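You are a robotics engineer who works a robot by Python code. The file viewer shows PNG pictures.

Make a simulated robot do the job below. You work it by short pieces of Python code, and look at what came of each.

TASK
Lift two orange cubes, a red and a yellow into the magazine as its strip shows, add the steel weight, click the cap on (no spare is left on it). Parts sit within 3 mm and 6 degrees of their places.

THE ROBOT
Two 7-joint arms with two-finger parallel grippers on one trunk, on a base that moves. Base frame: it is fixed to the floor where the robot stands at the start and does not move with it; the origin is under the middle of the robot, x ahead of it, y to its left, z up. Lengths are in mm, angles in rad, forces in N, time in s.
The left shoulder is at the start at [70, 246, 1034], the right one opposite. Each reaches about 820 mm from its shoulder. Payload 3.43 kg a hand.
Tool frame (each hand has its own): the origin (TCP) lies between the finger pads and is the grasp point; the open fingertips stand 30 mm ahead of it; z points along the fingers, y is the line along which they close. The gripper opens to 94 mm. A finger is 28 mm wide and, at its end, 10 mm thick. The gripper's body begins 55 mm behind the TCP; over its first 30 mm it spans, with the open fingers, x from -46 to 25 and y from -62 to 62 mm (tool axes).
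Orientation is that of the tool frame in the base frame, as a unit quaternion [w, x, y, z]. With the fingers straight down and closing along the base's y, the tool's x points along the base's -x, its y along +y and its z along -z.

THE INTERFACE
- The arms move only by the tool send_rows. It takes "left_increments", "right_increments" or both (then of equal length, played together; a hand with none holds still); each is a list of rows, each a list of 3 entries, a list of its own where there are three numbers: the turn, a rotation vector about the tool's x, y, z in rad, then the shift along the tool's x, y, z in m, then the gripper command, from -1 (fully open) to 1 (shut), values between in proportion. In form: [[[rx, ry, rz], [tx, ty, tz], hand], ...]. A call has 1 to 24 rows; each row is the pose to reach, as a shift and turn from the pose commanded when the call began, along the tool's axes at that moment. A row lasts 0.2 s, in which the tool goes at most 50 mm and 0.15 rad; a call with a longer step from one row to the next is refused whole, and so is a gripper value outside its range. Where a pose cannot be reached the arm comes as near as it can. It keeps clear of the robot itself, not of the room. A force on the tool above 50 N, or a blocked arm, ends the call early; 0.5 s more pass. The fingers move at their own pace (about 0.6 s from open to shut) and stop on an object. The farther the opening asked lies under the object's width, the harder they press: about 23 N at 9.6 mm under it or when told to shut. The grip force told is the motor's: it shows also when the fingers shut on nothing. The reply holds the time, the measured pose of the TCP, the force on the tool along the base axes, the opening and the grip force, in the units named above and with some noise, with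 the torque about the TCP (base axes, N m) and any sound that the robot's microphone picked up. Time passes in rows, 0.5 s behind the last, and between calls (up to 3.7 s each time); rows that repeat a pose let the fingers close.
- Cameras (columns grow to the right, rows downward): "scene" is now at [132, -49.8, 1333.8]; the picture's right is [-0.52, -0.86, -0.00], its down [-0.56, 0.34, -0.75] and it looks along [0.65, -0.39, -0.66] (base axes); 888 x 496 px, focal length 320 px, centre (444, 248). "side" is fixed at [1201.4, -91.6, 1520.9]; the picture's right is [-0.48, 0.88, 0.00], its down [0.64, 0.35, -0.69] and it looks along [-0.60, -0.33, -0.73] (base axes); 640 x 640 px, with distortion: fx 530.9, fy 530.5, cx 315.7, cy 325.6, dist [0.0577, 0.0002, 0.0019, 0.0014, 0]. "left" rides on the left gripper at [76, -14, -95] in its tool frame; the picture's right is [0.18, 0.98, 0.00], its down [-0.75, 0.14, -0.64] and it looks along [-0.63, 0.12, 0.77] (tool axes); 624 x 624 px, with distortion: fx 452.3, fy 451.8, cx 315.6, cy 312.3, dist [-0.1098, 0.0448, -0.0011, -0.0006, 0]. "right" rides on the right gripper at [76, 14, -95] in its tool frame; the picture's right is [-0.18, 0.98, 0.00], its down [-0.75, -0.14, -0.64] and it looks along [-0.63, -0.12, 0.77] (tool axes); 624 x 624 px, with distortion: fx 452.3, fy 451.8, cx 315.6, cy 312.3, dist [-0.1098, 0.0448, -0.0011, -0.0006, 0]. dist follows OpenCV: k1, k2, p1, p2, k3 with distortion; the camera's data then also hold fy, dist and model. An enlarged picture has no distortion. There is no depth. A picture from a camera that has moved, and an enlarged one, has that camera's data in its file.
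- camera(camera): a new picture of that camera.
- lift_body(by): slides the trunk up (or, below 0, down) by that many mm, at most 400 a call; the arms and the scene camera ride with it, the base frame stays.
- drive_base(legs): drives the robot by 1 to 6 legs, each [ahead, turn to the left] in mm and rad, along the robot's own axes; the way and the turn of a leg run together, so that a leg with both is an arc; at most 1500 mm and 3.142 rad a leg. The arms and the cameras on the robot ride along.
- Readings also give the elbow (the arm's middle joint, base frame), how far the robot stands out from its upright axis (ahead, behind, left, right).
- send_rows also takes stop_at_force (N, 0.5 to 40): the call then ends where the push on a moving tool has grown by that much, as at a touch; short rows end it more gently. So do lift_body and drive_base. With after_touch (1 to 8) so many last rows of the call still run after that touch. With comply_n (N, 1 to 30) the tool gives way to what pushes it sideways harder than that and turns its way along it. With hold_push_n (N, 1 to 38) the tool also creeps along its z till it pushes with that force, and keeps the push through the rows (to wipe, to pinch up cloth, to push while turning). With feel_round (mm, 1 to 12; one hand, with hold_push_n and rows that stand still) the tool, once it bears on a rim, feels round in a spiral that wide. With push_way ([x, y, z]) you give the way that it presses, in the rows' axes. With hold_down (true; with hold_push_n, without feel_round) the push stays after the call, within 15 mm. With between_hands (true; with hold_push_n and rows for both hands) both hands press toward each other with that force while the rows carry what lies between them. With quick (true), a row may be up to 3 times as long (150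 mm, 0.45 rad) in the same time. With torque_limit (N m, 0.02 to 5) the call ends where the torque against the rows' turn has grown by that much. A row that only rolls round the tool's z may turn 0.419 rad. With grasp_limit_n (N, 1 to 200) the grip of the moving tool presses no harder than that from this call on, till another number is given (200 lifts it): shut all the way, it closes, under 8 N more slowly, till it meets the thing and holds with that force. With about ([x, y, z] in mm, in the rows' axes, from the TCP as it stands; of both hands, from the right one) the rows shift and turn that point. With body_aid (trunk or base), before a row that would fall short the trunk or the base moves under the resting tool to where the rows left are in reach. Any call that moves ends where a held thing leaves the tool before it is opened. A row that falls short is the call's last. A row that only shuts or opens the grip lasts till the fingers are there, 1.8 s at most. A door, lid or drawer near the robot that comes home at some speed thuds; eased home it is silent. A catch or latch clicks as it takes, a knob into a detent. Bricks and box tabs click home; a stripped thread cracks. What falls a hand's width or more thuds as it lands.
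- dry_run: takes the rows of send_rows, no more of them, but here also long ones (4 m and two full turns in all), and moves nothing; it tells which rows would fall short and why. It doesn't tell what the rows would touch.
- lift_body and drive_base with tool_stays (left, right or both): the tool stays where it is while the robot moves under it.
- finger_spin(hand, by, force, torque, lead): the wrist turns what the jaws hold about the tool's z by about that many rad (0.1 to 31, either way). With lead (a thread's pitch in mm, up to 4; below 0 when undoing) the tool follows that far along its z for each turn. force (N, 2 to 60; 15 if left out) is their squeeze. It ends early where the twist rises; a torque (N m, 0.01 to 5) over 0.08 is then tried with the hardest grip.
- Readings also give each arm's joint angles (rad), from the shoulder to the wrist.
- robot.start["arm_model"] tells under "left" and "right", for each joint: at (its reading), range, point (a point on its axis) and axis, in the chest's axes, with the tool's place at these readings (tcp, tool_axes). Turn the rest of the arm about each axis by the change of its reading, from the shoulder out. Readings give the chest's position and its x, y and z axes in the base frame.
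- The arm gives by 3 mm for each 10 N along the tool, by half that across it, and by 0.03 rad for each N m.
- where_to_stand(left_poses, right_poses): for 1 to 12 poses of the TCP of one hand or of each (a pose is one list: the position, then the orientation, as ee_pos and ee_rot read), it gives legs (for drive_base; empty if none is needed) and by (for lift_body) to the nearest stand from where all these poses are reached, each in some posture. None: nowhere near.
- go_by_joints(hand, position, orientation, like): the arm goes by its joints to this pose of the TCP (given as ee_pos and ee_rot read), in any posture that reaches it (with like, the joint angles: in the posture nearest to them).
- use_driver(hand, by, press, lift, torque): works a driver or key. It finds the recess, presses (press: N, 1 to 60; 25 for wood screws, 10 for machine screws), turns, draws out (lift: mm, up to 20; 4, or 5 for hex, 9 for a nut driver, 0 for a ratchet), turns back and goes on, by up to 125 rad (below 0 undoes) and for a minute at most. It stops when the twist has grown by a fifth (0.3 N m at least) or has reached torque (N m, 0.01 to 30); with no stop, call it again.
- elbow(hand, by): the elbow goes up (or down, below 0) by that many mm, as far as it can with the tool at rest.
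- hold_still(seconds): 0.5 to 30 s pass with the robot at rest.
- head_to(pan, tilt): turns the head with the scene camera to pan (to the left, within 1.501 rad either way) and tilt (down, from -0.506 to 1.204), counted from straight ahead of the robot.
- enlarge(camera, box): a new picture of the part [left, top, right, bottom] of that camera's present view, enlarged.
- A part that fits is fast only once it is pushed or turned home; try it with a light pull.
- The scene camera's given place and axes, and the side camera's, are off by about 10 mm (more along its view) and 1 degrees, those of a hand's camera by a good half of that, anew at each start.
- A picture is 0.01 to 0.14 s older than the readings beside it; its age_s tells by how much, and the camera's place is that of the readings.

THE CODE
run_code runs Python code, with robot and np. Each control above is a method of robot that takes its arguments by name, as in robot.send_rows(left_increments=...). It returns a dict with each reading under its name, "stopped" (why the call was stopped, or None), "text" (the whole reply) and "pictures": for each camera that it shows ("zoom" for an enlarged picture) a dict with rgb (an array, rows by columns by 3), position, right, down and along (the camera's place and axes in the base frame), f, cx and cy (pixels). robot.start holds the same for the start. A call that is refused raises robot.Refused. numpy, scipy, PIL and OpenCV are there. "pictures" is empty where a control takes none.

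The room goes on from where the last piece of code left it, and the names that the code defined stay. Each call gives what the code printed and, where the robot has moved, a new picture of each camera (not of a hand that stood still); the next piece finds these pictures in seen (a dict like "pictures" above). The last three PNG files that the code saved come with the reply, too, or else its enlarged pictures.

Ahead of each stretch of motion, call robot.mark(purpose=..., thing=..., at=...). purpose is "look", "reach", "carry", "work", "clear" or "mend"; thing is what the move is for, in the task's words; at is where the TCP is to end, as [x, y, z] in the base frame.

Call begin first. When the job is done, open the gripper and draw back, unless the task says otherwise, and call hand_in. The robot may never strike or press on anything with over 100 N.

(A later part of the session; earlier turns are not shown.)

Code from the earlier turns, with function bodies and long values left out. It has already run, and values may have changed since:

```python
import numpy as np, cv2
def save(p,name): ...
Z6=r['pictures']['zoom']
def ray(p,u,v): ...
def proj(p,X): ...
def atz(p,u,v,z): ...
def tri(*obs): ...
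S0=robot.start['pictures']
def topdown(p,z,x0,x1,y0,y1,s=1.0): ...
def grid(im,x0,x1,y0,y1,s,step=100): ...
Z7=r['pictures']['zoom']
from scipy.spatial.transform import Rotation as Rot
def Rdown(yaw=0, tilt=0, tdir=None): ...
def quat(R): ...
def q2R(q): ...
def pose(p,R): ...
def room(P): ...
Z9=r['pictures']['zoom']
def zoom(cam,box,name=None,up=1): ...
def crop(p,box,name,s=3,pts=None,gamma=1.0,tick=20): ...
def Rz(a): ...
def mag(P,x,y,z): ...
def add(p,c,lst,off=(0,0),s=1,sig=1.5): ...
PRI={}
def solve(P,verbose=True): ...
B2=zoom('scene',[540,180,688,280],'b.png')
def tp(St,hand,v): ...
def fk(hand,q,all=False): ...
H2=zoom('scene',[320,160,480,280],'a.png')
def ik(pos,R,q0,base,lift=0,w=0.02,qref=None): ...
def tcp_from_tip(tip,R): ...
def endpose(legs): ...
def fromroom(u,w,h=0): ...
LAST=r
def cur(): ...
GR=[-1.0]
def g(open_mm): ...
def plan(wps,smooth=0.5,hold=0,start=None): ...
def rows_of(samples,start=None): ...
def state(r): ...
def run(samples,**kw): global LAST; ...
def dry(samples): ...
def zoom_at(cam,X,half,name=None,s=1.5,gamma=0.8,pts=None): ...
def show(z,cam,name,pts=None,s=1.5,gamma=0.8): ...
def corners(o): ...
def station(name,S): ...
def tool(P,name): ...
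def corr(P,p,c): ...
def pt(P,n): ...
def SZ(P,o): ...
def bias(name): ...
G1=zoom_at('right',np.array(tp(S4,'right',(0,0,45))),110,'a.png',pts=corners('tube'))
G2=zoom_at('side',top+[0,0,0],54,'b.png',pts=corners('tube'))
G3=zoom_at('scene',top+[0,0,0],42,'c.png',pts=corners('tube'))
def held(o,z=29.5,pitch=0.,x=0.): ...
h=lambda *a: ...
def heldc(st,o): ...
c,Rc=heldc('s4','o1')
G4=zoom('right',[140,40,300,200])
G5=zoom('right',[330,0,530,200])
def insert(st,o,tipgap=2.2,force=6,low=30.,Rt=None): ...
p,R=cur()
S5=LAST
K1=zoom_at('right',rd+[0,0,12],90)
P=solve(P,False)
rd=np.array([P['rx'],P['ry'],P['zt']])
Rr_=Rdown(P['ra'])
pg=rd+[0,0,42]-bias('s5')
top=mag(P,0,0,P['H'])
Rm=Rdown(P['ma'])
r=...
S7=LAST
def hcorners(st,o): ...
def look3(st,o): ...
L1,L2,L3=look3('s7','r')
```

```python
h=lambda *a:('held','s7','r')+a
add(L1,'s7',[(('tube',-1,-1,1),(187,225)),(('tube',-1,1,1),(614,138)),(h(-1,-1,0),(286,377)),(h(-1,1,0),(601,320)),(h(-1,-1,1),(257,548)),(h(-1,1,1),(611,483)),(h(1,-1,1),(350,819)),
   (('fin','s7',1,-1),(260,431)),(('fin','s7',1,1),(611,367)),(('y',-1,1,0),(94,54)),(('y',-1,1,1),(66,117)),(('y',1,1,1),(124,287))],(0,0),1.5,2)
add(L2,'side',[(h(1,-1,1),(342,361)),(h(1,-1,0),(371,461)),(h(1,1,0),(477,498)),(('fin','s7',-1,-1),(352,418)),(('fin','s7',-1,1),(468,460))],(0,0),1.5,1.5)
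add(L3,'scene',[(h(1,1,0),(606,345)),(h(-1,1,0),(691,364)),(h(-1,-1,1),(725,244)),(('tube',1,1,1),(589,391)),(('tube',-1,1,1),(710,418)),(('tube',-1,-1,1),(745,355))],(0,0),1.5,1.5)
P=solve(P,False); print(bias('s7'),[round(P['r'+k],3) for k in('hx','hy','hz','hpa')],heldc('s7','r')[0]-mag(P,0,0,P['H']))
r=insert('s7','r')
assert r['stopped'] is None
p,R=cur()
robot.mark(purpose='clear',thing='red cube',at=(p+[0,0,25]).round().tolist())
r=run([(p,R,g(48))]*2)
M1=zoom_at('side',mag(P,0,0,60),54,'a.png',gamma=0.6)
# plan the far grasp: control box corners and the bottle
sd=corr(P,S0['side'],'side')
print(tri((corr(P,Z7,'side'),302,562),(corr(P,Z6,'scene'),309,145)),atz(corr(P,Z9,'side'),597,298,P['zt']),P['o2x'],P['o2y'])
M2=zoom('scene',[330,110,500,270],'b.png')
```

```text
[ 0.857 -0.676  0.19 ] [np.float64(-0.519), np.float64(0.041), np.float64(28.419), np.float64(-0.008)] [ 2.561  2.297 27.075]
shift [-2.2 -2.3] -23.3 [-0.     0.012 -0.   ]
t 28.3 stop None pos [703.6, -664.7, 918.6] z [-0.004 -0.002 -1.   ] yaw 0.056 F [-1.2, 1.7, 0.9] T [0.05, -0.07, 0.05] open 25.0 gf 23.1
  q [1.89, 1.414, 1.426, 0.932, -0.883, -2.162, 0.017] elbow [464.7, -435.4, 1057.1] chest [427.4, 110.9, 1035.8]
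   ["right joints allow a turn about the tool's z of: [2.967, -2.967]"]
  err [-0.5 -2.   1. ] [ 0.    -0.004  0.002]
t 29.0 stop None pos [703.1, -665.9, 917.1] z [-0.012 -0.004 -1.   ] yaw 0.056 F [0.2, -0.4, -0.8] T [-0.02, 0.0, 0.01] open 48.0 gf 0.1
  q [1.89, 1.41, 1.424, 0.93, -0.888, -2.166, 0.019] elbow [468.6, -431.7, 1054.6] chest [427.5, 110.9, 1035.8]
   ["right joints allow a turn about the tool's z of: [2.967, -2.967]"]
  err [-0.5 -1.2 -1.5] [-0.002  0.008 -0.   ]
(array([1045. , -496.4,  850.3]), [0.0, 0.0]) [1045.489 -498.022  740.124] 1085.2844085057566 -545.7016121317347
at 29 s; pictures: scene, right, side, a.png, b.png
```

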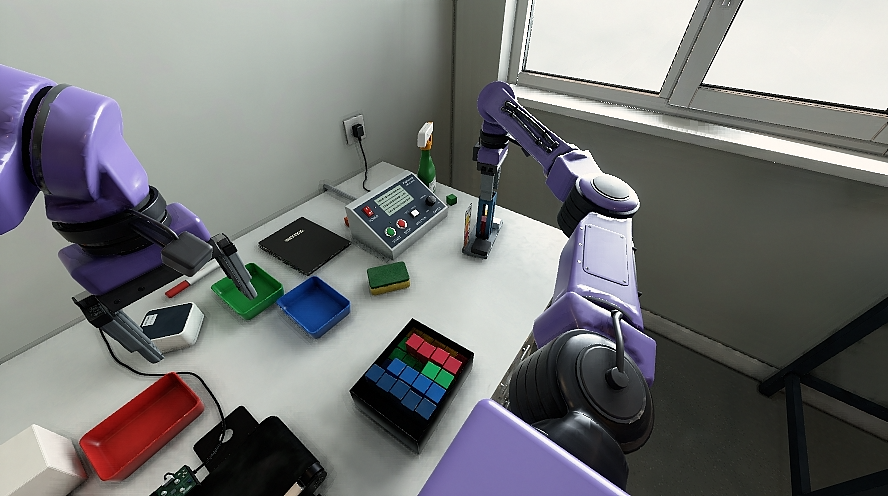

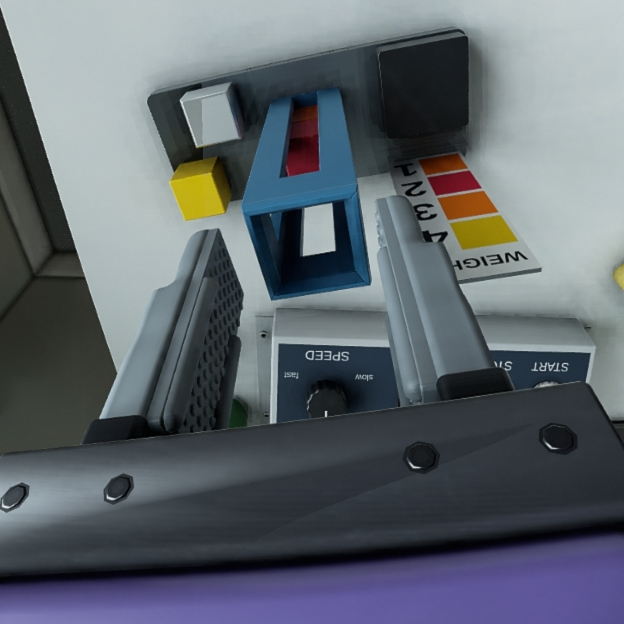

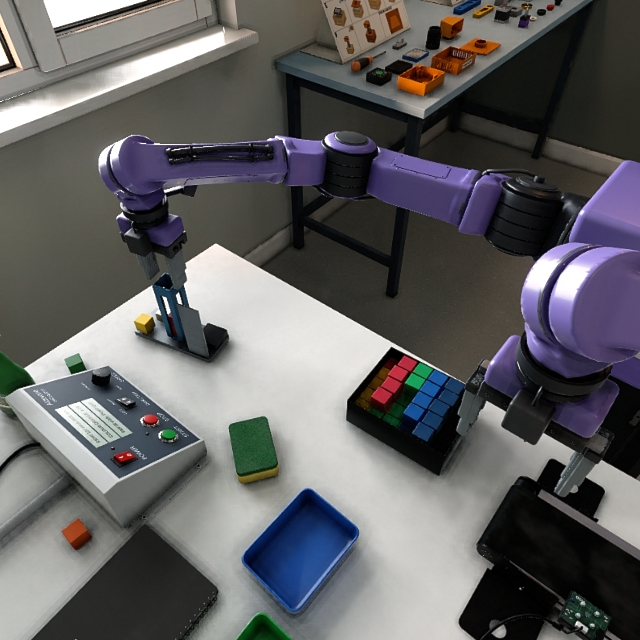

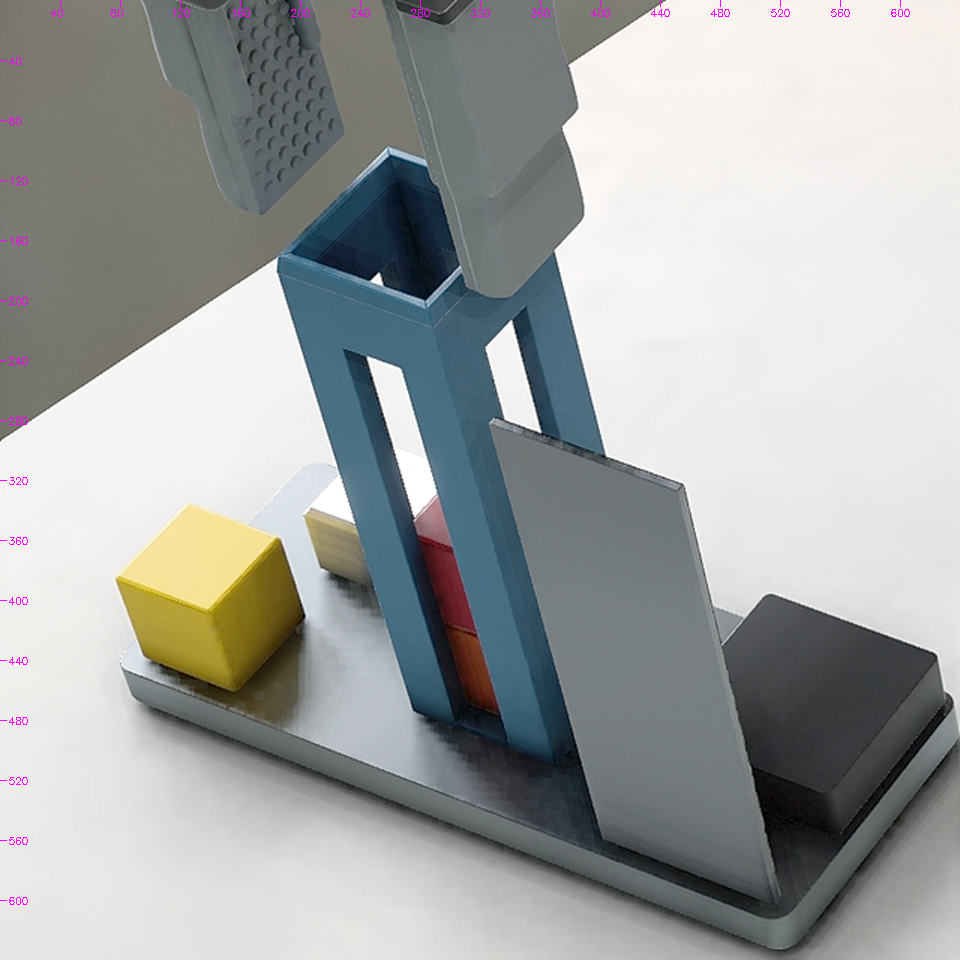

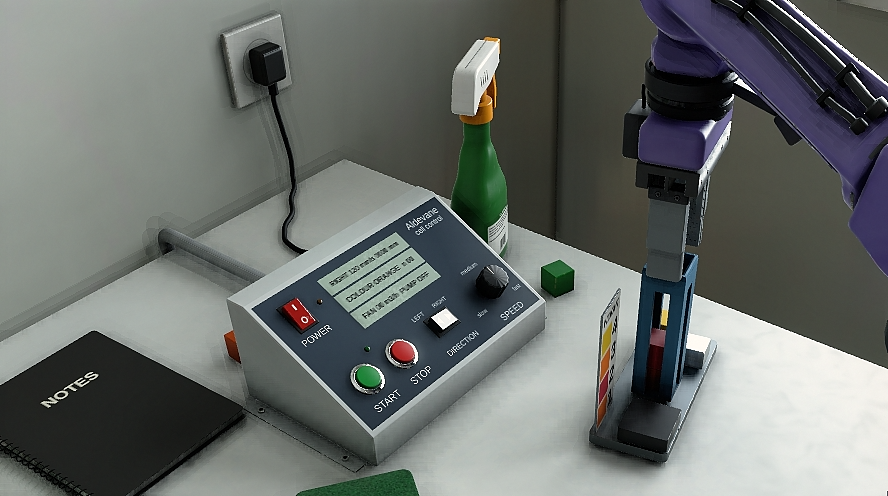

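```python
h2=corr(P,H2,'scene'); sc=corr(P,S0['scene'],'scene')
print('plate',[room(atz(h2,u,v,750)) for u,v in [(410,400),(462,347),(293,355)]],[room(atz(sc,u,v,750)) for u,v in [(100,372),(111,343),(30,386)]])
for z in (770,790,810): print(z,'pole',room(atz(h2,368,305,z)),room(atz(sc,50,355,z)))
crop(S0['scene'],(0,230,150,410),'a.png',5,gamma=0.6,tick=10)
cc=corr(P,{'f':1},'s0'); o=cc['position']
pts=[o+a*cc['right']+b*cc['down']+c*cc['along'] for a in(-15,15) for b in(-15,15) for c in (0,-30)]
show(B2,'scene','b.png',pts,1.4,0.5)
```

```text
plate [array([656., 498., 750.]), array([721., 500., 750.]), array([656., 600., 750.])] [array([652., 496., 750.]), array([724., 503., 750.]), array([662., 608., 750.])]
770 pole [709. 572. 770.] [711. 587. 770.]
790 pole [689. 553. 790.] [690. 565. 790.]
810 pole [668. 534. 810.] [669. 544. 810.]
at 29 s; pictures: a.png, b.png
```

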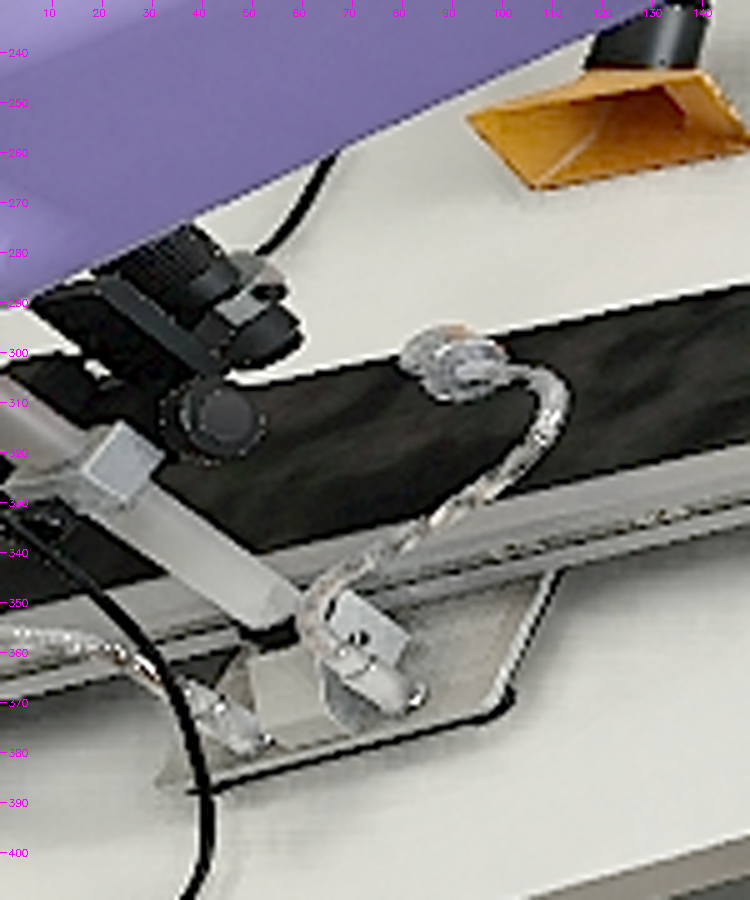

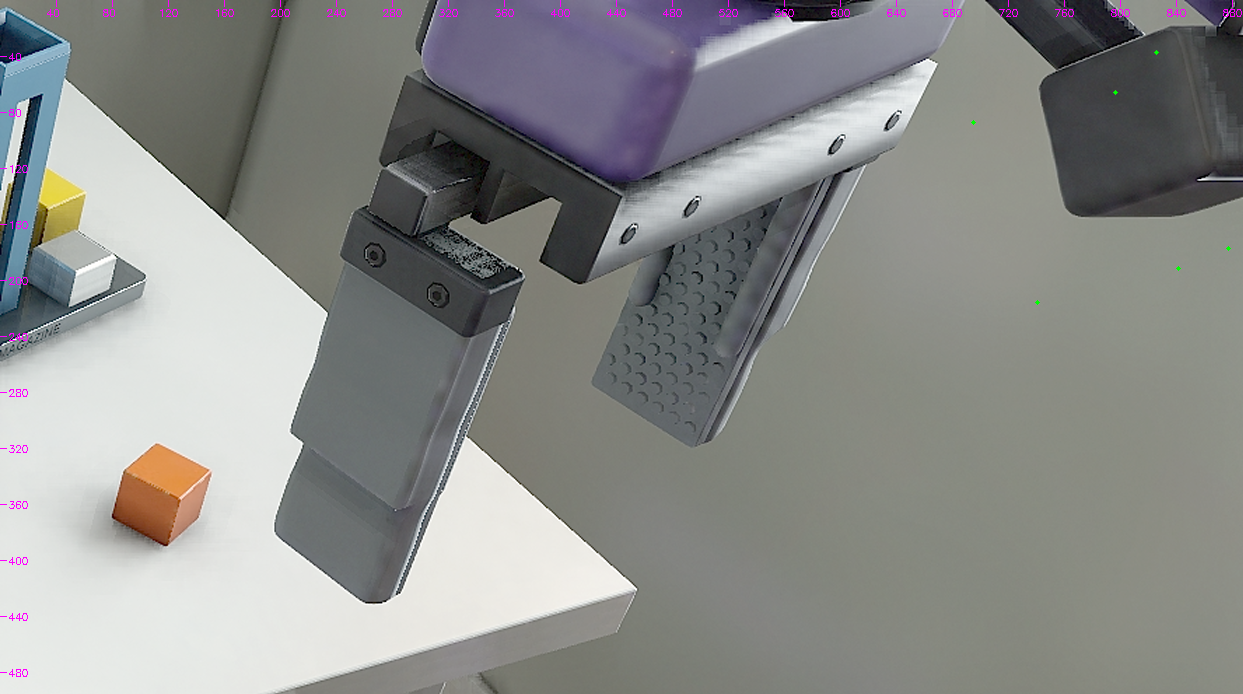

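```python
p,R=cur(); CMD=[p+np.array([0.8,0.6,0.2]),Rot.from_rotvec([0.002,-0.003,0]).as_matrix()@R]
def meas(): return np.array(LAST['right_ee_pos'],float),q2R(LAST['right_ee_rot'])
def cur(): return CMD[0].copy(),CMD[1].copy()
def sync(gain=1.0):
    p,R=meas(); CMD[0]=CMD[0]+gain*(p-CMD[0]); CMD[1]=Rot.from_rotvec(gain*Rot.from_matrix(R@CMD[1].T).as_rotvec()).as_matrix()@CMD[1]
def run(samples,**kw):
    global LAST
    rows=rows_of(samples); assert len(rows)<=24,len(rows)
    r=robot.send_rows(right_increments=rows,**kw); LAST=r; GR[0]=samples[-1][2]; state(r)
    p,R=meas(); print('  err',(p-samples[-1][0]).round(1),Rot.from_matrix(R@samples[-1][1].T).as_rotvec().round(3))
    CMD[0],CMD[1]=np.array(samples[-1][0],float),samples[-1][1]
    sync(1.0 if (r['stopped'] or 'hold_push_n' in kw or 'comply_n' in kw) else 0.25)
    return r
o2=np.array([P['o2x'],P['o2y'],P['zt']]); R2=Rdown(P['o2a']); fw=np.array([np.cos(-0.189),np.sin(-0.189),0])
p,R=cur()
sm=plan([(p+[0,0,32],R,g(46),120),(o2+[0,0,205]-188*fw,R2,g(46),200)])
dry(sm)
robot.mark(purpose='reach',thing='second orange cube',at=(o2+[0,0,42]).round().tolist())
r=run(sm)
assert r['stopped'] is None
LAST=robot.drive_base(legs=[[188,0.0]]); state(LAST); sync(); print(LAST['robot x, y, heading'])
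S8=LAST; station('s8',S8)
N1=zoom_at('right',o2+[0,0,12],80); show(N1,'s8','a.png',corners('o2'))
```

```text
11 every row is in reach
t 31.7 stop None pos [900.6, -510.3, 945.5] z [-0.002  0.    -1.   ] yaw -0.283 F [-0.6, -0.1, 0.2] T [0.02, 0.0, 0.05] open 46.4 gf 0.2
  q [1.89, 0.942, 1.325, 0.871, -0.714, -2.11, 0.73] elbow [590.0, -389.8, 1090.0] chest [426.0, 111.6, 1033.9]
   ["right joints allow a turn about the tool's z of: [2.443, -4.014]"]
  err [-0.   0.1  0.4] [ 0.     0.002 -0.001]
t 33.9 stop None pos [1083.5, -544.0, 946.4] z [-0.002  0.    -1.   ] yaw -0.281 F [-0.1, -1.0, 0.0] T [-0.04, 0.0, 0.01] open 46.4 gf 0.1
  q [1.892, 0.942, 1.325, 0.871, -0.714, -2.11, 0.73] elbow [773.6, -427.9, 1088.5] chest [609.4, 75.8, 1033.9]
[610.9, 73.1, -0.185]
at 34 s; pictures: scene, right, left, side, a.png
```

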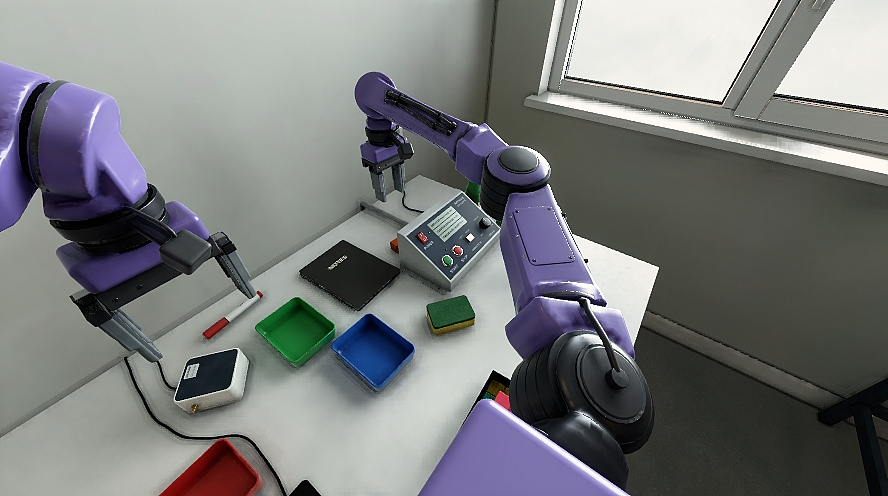

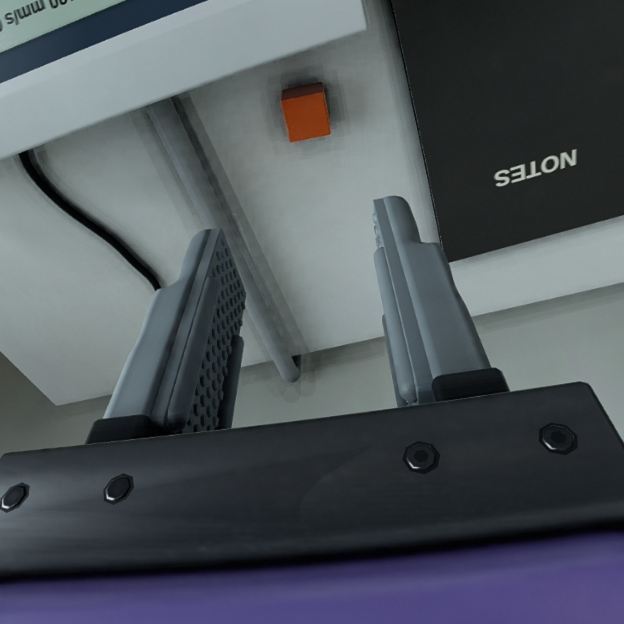

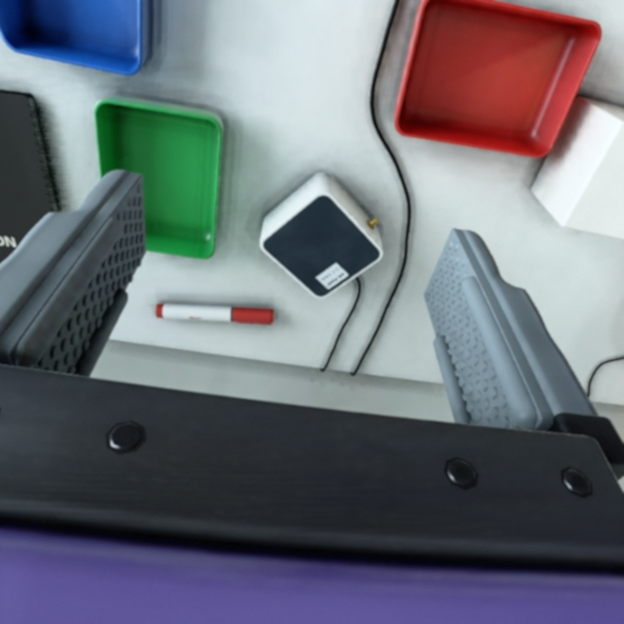

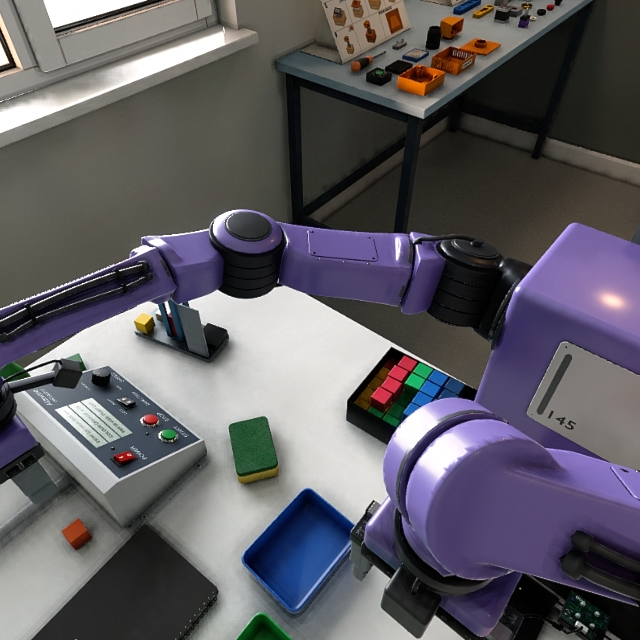

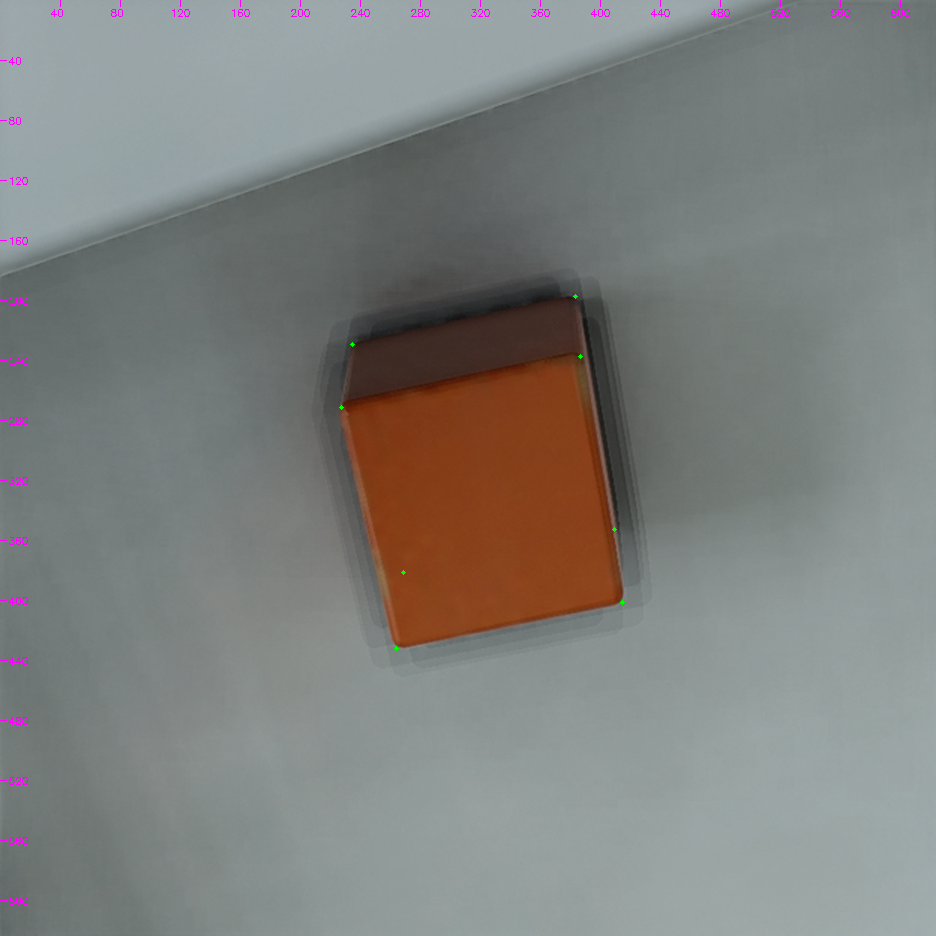

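```python
hp=corr(P,seen['right'],'s8')
e1=atz(hp,367,28,850); e2=atz(hp,0,159,850); print('box edge',e1,e2)
n=np.cross([0,0,1],e2-e1); n/=np.linalg.norm(n); print('normal',n,'gap to cube centre',(o2-e1)@n)
pg=o2+[0,0,42]
gap=min((pg+R2@np.array([28,y,-55])-e1)@n for y in(-52,52)); print('housing gap',gap)
assert gap>8
sm=plan([(pg+[0,0,45],R2,g(44),150),(pg,R2,g(40),70)],smooth=0.4)+[(pg,R2,1.0)]*2
r=run(sm); S9=LAST
O1=zoom('side',[0,400,200,600],'a.png')
```

```text
box edge [1044.232 -497.48   850.   ] [1013.726 -662.221  850.   ]
normal [ 0.983 -0.182  0.   ] gap to cube centre 49.14625587433624
housing gap 16.16734719862256
t 36.9 stop None pos [1085.6, -546.4, 780.4] z [-0.002 -0.002 -1.   ] yaw -0.279 F [0.2, 0.4, -1.0] T [0.01, 0.03, 0.03] open 24.9 gf 23.8
  q [1.602, 0.962, 1.276, 0.906, -0.897, -1.646, 0.511] elbow [775.6, -433.5, 1032.3] chest [609.4, 76.3, 1034.2]
   ["right joints allow a turn about the tool's z of: [2.618, -3.491]"]
  err [ 0.3 -0.7 -1.7] [-0.002  0.002  0.003]
at 37 s; pictures: scene, right, side, a.png
```

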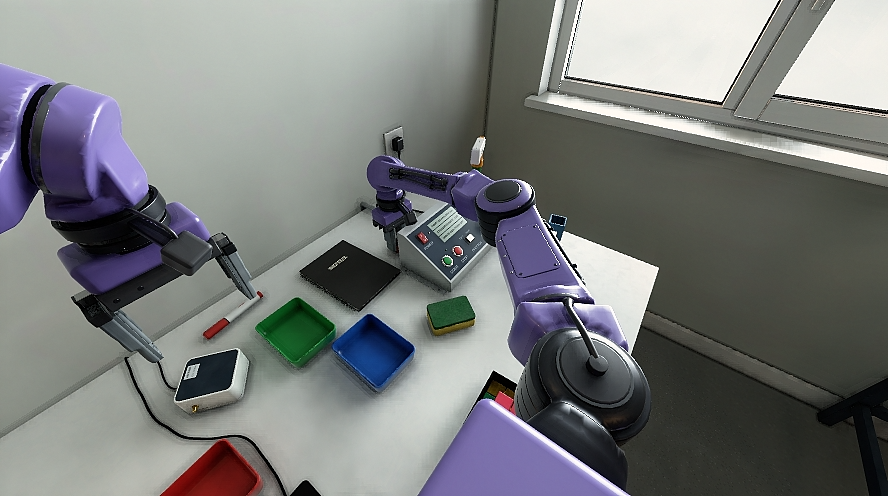

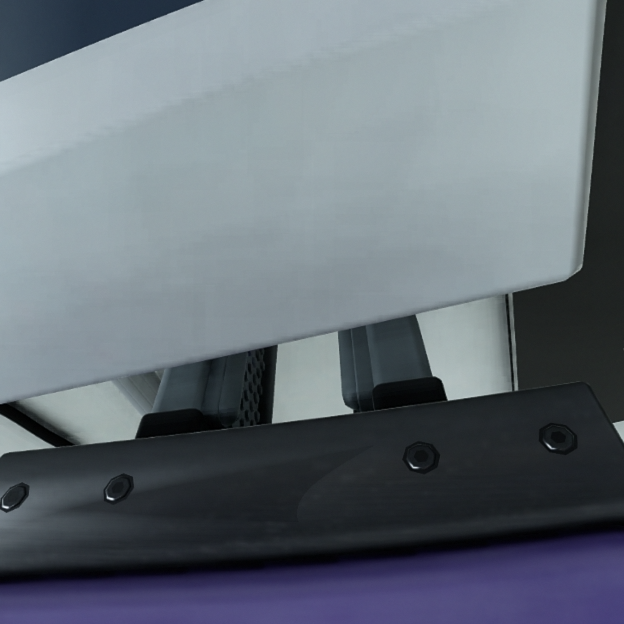

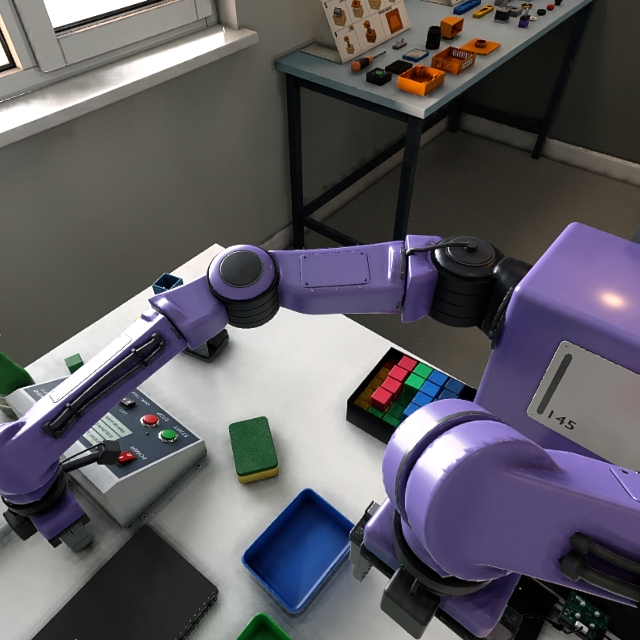

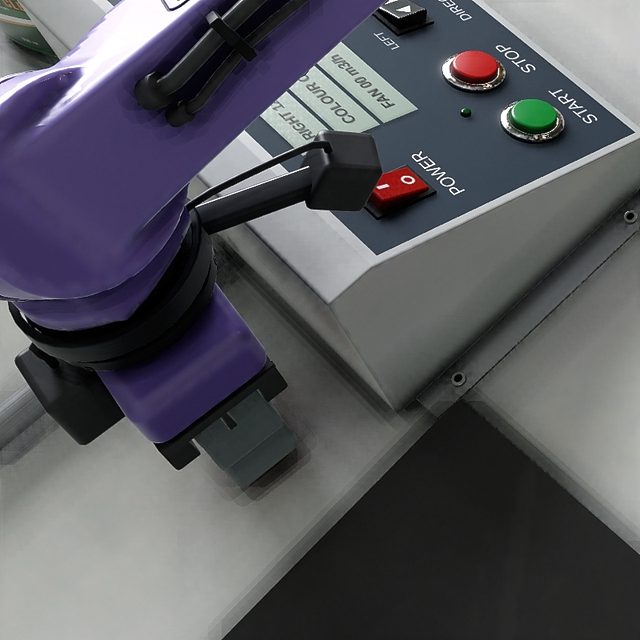

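```python
top=mag(P,0,0,P['H']); Rm=Rdown(P['ma']); p,R=cur()
sm=plan([(p+[2,0,160],R,1,170),(p+[-60,-15,185],R,1,210),(top+[35,10,76],Rm,1,210),(top+[0,0,68],Rm,1,130),(top+[0,0,54],Rm,1,70)])
dry(sm)
robot.mark(purpose='carry',thing='second orange cube',at=(top+[0,0,33]).round().tolist())
r=run(sm); S10=LAST; station('s10',S10); held('o2',28)
Q1,Q2,Q3=look3('s10','o2')
```

```text
19 every row is in reach
t 41.2 stop None pos [706.5, -663.3, 938.8] z [ 0.004  0.006 -1.   ] yaw 0.054 F [0.7, 0.7, -0.2] T [-0.03, 0.03, 0.03] open 24.9 gf 23.1
  q [1.841, 1.991, 1.71, 1.484, -0.705, -2.536, 0.223] elbow [493.6, -431.0, 1009.5] chest [610.8, 76.7, 1031.7]
   ["right joints allow a turn about the tool's z of: [4.014, -3.491]"]
  err [ 1.3  0.  -0.8] [ 0.006 -0.004 -0.004]
at 41 s; pictures: scene, right, side, a.png, b.png, c.png
```

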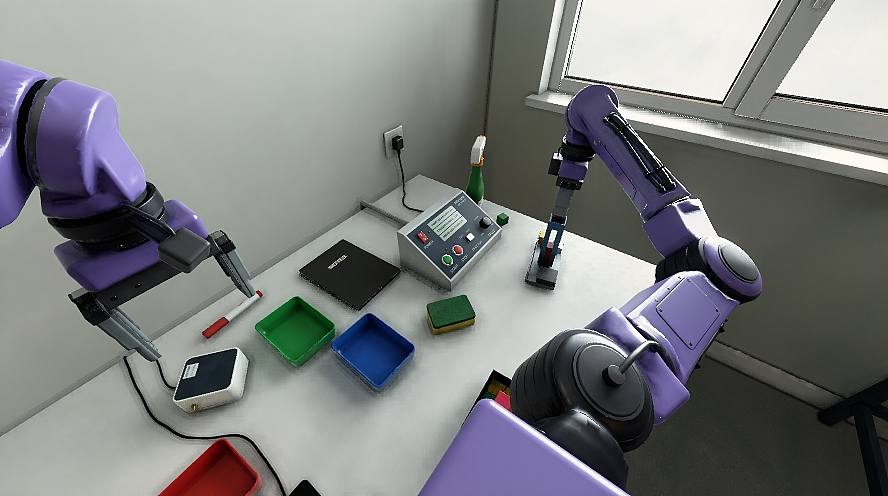

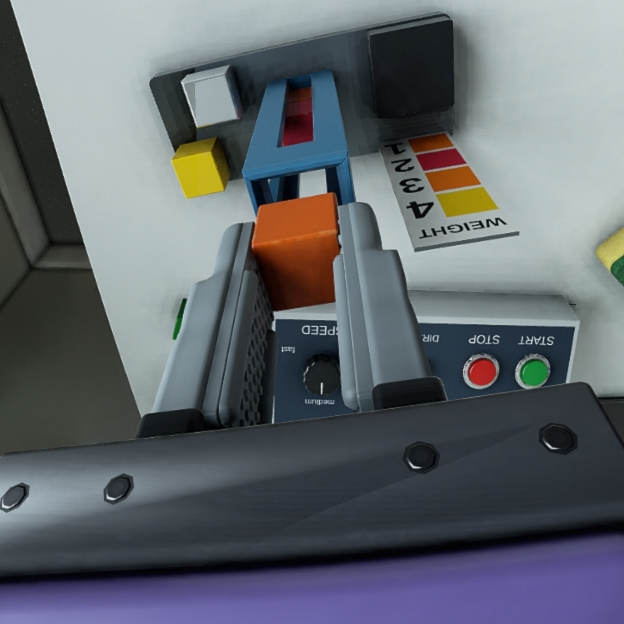

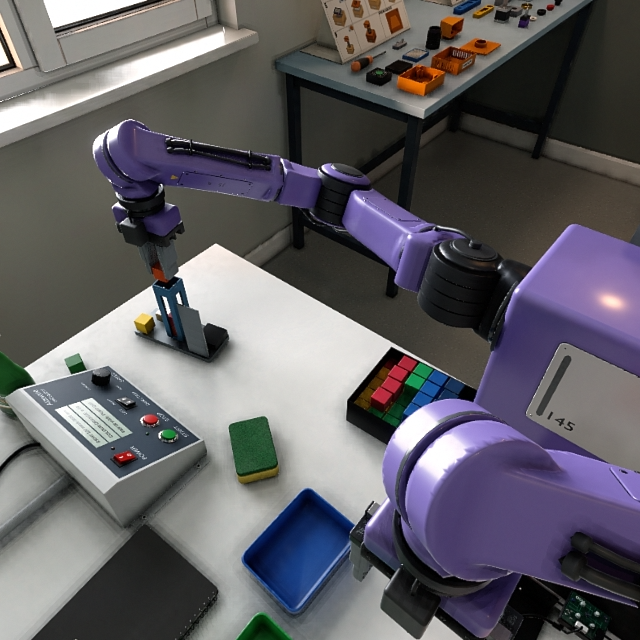

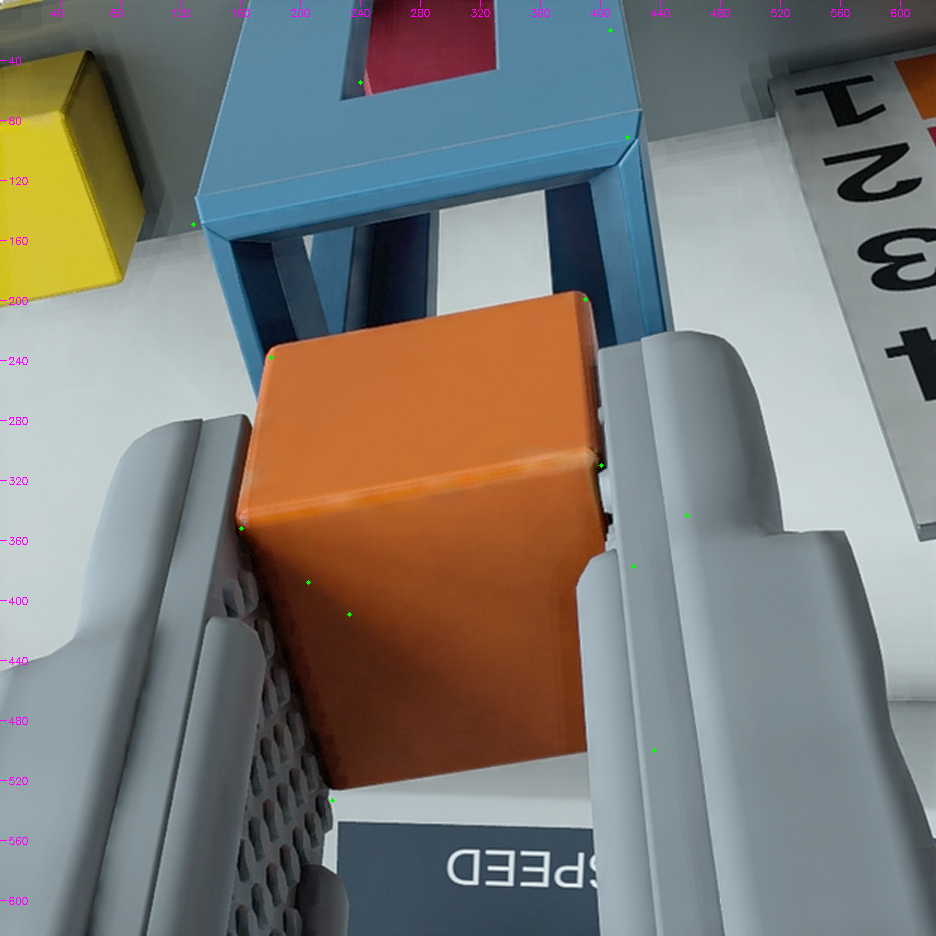

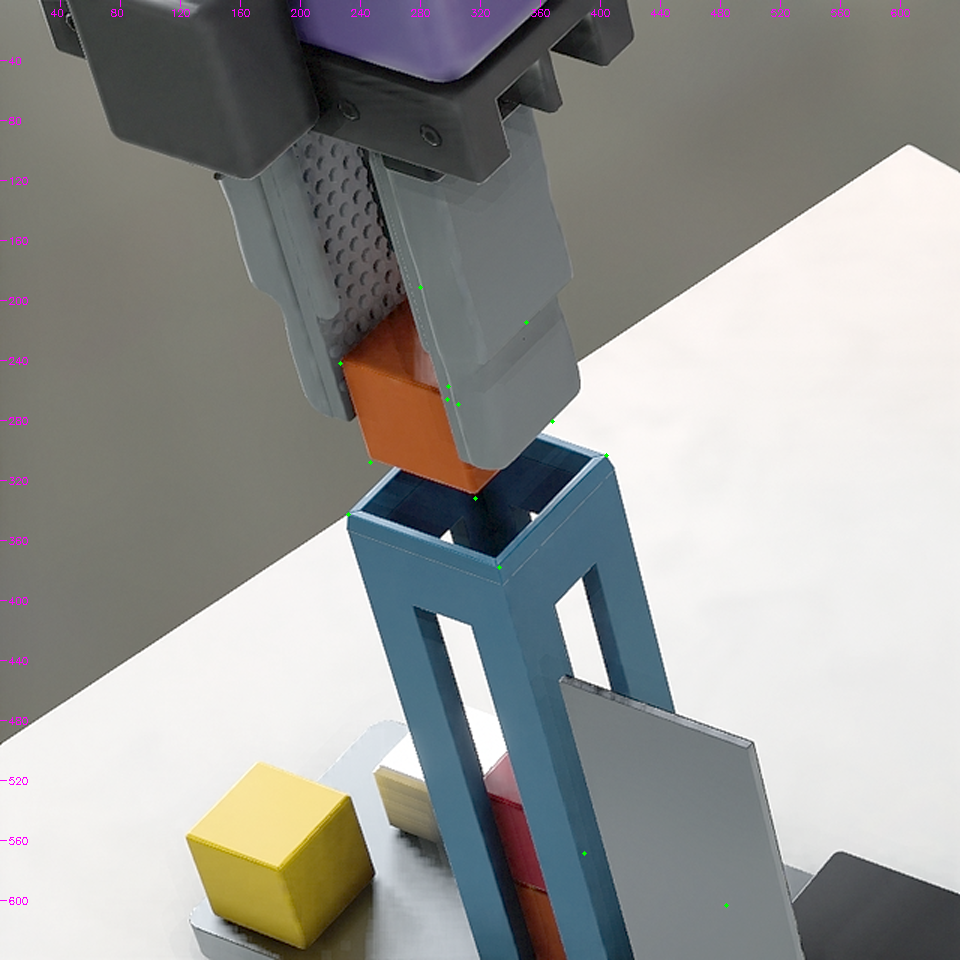

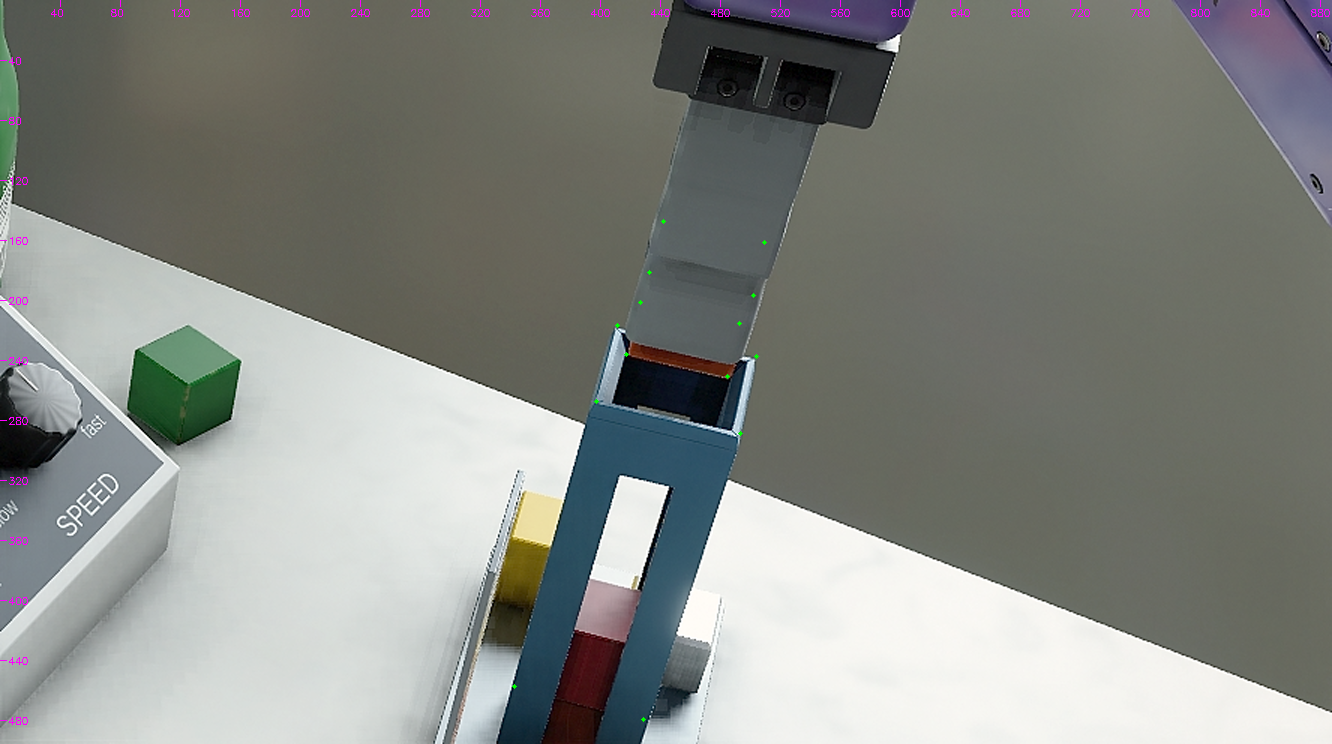

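```python
h=lambda *a:('held','s10','o2')+a
add(Q1,'s10',[(('tube',-1,-1,1),(202,225)),(('tube',-1,1,1),(638,138)),(h(-1,-1,0),(269,346)),(h(-1,1,0),(584,289)),(h(-1,-1,1),(238,520)),(h(-1,1,1),(597,452)),(h(1,-1,1),(334,792)),
   (('fin','s10',1,-1),(247,413)),(('fin','s10',1,1),(598,349)),(('y',-1,1,0),(91,50)),(('y',-1,1,1),(64,113)),(('y',1,1,1),(123,281))],(0,0),1.5,2)
add(Q2,'side',[(h(1,-1,1),(342,360)),(h(1,-1,0),(370,459)),(h(1,1,0),(475,495)),(('fin','s10',-1,-1),(345,421)),(('fin','s10',-1,1),(463,462))],(0,0),1.5,1.5)
add(Q3,'scene',[(h(1,1,0),(628,355)),(h(-1,1,0),(730,377)),(('tube',1,1,1),(595,402)),(('tube',-1,1,1),(740,434)),(('tube',-1,-1,1),(756,358)),(('tube',1,-1,1),(616,327))],(0,0),1.5,1.5)
P=solve(P,False); print(bias('s10'),[round(P['o2'+k],3) for k in('hx','hy','hz','hpa')],heldc('s10','o2')[0]-mag(P,0,0,P['H']))
def insert(st,o,tipgap=2.2,force=6,low=30.,go=True):
    c,Rc=heldc(st,o); t,R=tool(P,st); top=mag(P,0,0,P['H']); p,Rr=cur(); pm,Rme=meas()
    dR=Rot.from_matrix(Rdown(P['ma'])@Rc.T)
    d=top-(t+dR.apply(c-t)); dz=top[2]+tipgap+low-t[2]
    b=0.4*pm+0.6*p   # part of the present tracking error goes away once the arm moves
    b=0.5*(pm+p); b=pm*0.6+p*0.4
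    Rb=Rot.from_rotvec(0.6*Rot.from_matrix(Rme@Rr.T).as_rotvec()).as_matrix()@Rr
    Rn=dR.as_matrix()@Rb
    sm=plan([(b+[d[0],d[1],dz*0.35],Rn,1,25),(b+[d[0],d[1],dz],Rn,1,25)],smooth=0.2)
    print('shift',d[:2].round(1),round(dz,1),dR.as_rotvec().round(3),'cmd shift',(sm[-1][0]-p).round(1))
    return run(sm,stop_at_force=force) if go else sm
r=insert('s10','o2')
assert r['stopped'] is None
p,R=cur()
robot.mark(purpose='clear',thing='second orange cube',at=(p+[0,0,25]).round().tolist())
r=run([(p,R,g(40))]*2)
M1=zoom_at('scene',mag(P,0,0,60),50,'a.png',gamma=0.6)
# hand model (tool axes) against the magazine's parts
def boxpts(x,y,z,step=3):
    gs=[np.linspace(a,b,max(2,int((b-a)/step)+1)) for a,b in (x,y,z)]
    G=np.stack(np.meshgrid(*gs,indexing='ij'),-1); m=np.ones(G.shape[:3],bool); m[1:-1,1:-1,1:-1]=False
    return G[m]
def handpts(op):
    d={}
    for s in(-1,1):
        yy=lambda t:tuple(sorted((s*op/2,s*(op/2+t))))
        d['fin%+d'%s]=np.r_[boxpts((-14,14),yy(11),(5,30),2),boxpts((-15,15),yy(16),(-55,5))]
    d['rail']=boxpts((-25,25),(-53,53),(-75,-55)); d['box']=boxpts((-46,-25),(-18,18),(-102,-57)); d['hous']=boxpts((-29,29),(-53,53),(-108,-75))
    d['wrist']=boxpts((-45,45),(-45,45),(-170,-108),6); d['cam']=boxpts((60,110),(-6,34),(-135,-86),5)
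    return d
def clear(p,R,op,skip=(),verbose=True):
    Rm_=Rz(P['ma']); o=mag(P,0,0,0)
    B={'tube':((0,0,67),(19,19,67)),'strip':((P['sx'],62,62),(1.2,22,62)),'cap':((P['cx'],P['cy'],7),(22.3,22.3,7)),'w':((P['wx'],P['wy'],9.5),(12.9,12.9,9.5)),'y':((P['yx'],P['yy'],12.6),(12.6,12.6,12.6)),'plate':((0,0,-6),(36,88,6))}
    out=[]
    for k,X in handpts(op).items():
        W=(X@R.T+p-o)@Rm_
        for n,(c,hs) in B.items():
            if n in skip: continue
            q=np.abs(W-c)-hs; dd=np.linalg.norm(np.maximum(q,0),axis=1)+np.minimum(q.max(1),0)
            out.append((round(float(dd.min()),1),k,n))
    out.sort(); return out[:4]
ma=P['ma']
for tilt in (-0.25,-0.3,-0.35,-0.4):
    R=Rdown(ma,tilt); tip=mag(P,P['yx']+3,P['yy'],9+14*abs(np.sin(tilt)))
    print('y',tilt,clear(tcp_from_tip(tip,R),R,38,('y',)))
for tilt in (0.3,0.35,0.4,0.45):
    R=Rdown(ma,tilt); tip=mag(P,P['wx']-4,P['wy'],6+14*abs(np.sin(tilt)))
    print('w',tilt,clear(tcp_from_tip(tip,R),R,33,('y','w')))
for tilt in (0.15,0.2,0.25):
    R=Rdown(ma+np.pi/2,tilt); tip=mag(P,P['wx'],P['wy']-3,6+14*abs(np.sin(tilt)))
    print('w90',tilt,clear(tcp_from_tip(tip,R),R,40,('y','w')))
for tilt in (0.35,0.4,0.45,0.5):
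    R=Rdown(ma,tilt); tip=mag(P,P['cx']-5,P['cy'],2+14*abs(np.sin(tilt)))
    print('cap',tilt,clear(tcp_from_tip(tip,R),R,54,('y','w','cap')))
```

```text
[ 0.004 -0.55  -0.151] [np.float64(0.791), np.float64(0.075), np.float64(28.112), np.float64(-0.002)] [ 0.487 -0.548 24.911]
shift [-0.3  0.7] -20.8 [-0.005  0.006 -0.001] cmd shift [  0.2   0.7 -21.2]
t 42.7 stop None pos [706.3, -662.8, 917.8] z [-0.006  0.002 -1.   ] yaw 0.056 F [-0.3, 0.7, -1.2] T [-0.01, -0.01, 0.0] open 24.9 gf 23.5
  q [1.887, 2.016, 1.632, 1.51, -0.782, -2.461, 0.171] elbow [485.8, -428.7, 1003.6] chest [610.8, 76.6, 1031.8]
   ["right joints allow a turn about the tool's z of: [4.014, -3.316]"]
  err [ 0.5 -0.2 -0.4] [0.003 0.003 0.002]
t 43.4 stop None pos [705.9, -662.6, 917.3] z [-0.006  0.002 -1.   ] yaw 0.056 F [0.6, -0.3, -0.4] T [-0.02, 0.02, -0.01] open 40.3 gf 0.0
  q [1.887, 2.018, 1.63, 1.511, -0.784, -2.459, 0.171] elbow [485.8, -428.7, 1003.6] chest [610.8, 76.7, 1031.8]
   ["right joints allow a turn about the tool's z of: [4.014, -3.316]"]
  err [-0.   0.1 -0.8] [0.002 0.002 0.002]
y -0.25 [(-0.7, 'rail', 'tube'), (0.4, 'hous', 'tube'), (9.0, 'fin+1', 'plate'), (9.0, 'fin-1', 'plate')]
y -0.3 [(3.7, 'rail', 'tube'), (5.8, 'hous', 'tube'), (9.0, 'fin+1', 'plate'), (9.0, 'fin-1', 'plate')]
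y -0.35 [(8.2, 'rail', 'tube'), (9.0, 'fin+1', 'plate'), (9.0, 'fin-1', 'plate'), (11.3, 'hous', 'tube')]
y -0.4 [(9.0, 'fin+1', 'plate'), (9.0, 'fin-1', 'plate'), (12.6, 'rail', 'tube'), (15.2, 'fin+1', 'w')]
w 0.3 [(-1.2, 'fin+1', 'tube'), (5.7, 'rail', 'tube'), (6.1, 'fin+1', 'plate'), (6.1, 'fin-1', 'plate')]
w 0.35 [(-1.0, 'fin+1', 'tube'), (6.0, 'fin+1', 'plate'), (6.0, 'fin-1', 'plate'), (10.1, 'rail', 'tube')]
w 0.4 [(0.4, 'fin+1', 'tube'), (6.0, 'fin+1', 'plate'), (6.0, 'fin-1', 'plate'), (13.3, 'box', 'tube')]
w 0.45 [(1.9, 'fin+1', 'tube'), (6.0, 'fin+1', 'plate'), (6.0, 'fin-1', 'plate'), (13.3, 'box', 'tube')]
w90 0.15 [(1.8, 'box', 'tube'), (6.0, 'fin-1', 'plate'), (6.9, 'fin+1', 'plate'), (20.2, 'wrist', 'tube')]
w90 0.2 [(6.0, 'fin-1', 'plate'), (6.5, 'box', 'tube'), (6.9, 'fin+1', 'plate'), (20.5, 'fin-1', 'tube')]
w90 0.25 [(6.0, 'fin-1', 'plate'), (6.9, 'fin+1', 'plate'), (11.2, 'box', 'tube'), (20.7, 'fin-1', 'tube')]
cap 0.35 [(1.1, 'fin-1', 'tube'), (2.0, 'fin-1', 'plate'), (2.9, 'fin+1', 'plate'), (3.5, 'rail', 'tube')]
cap 0.4 [(1.1, 'fin-1', 'tube'), (2.0, 'fin-1', 'plate'), (2.9, 'fin+1', 'plate'), (8.0, 'rail', 'tube')]
cap 0.45 [(1.1, 'fin-1', 'tube'), (2.0, 'fin-1', 'plate'), (2.9, 'fin+1', 'plate'), (12.3, 'rail', 'tube')]
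cap 0.5 [(1.1, 'fin-1', 'tube'), (2.0, 'fin-1', 'plate'), (2.9, 'fin+1', 'plate'), (16.7, 'rail', 'tube')]
at 43 s; pictures: scene, right, side, a.png
```

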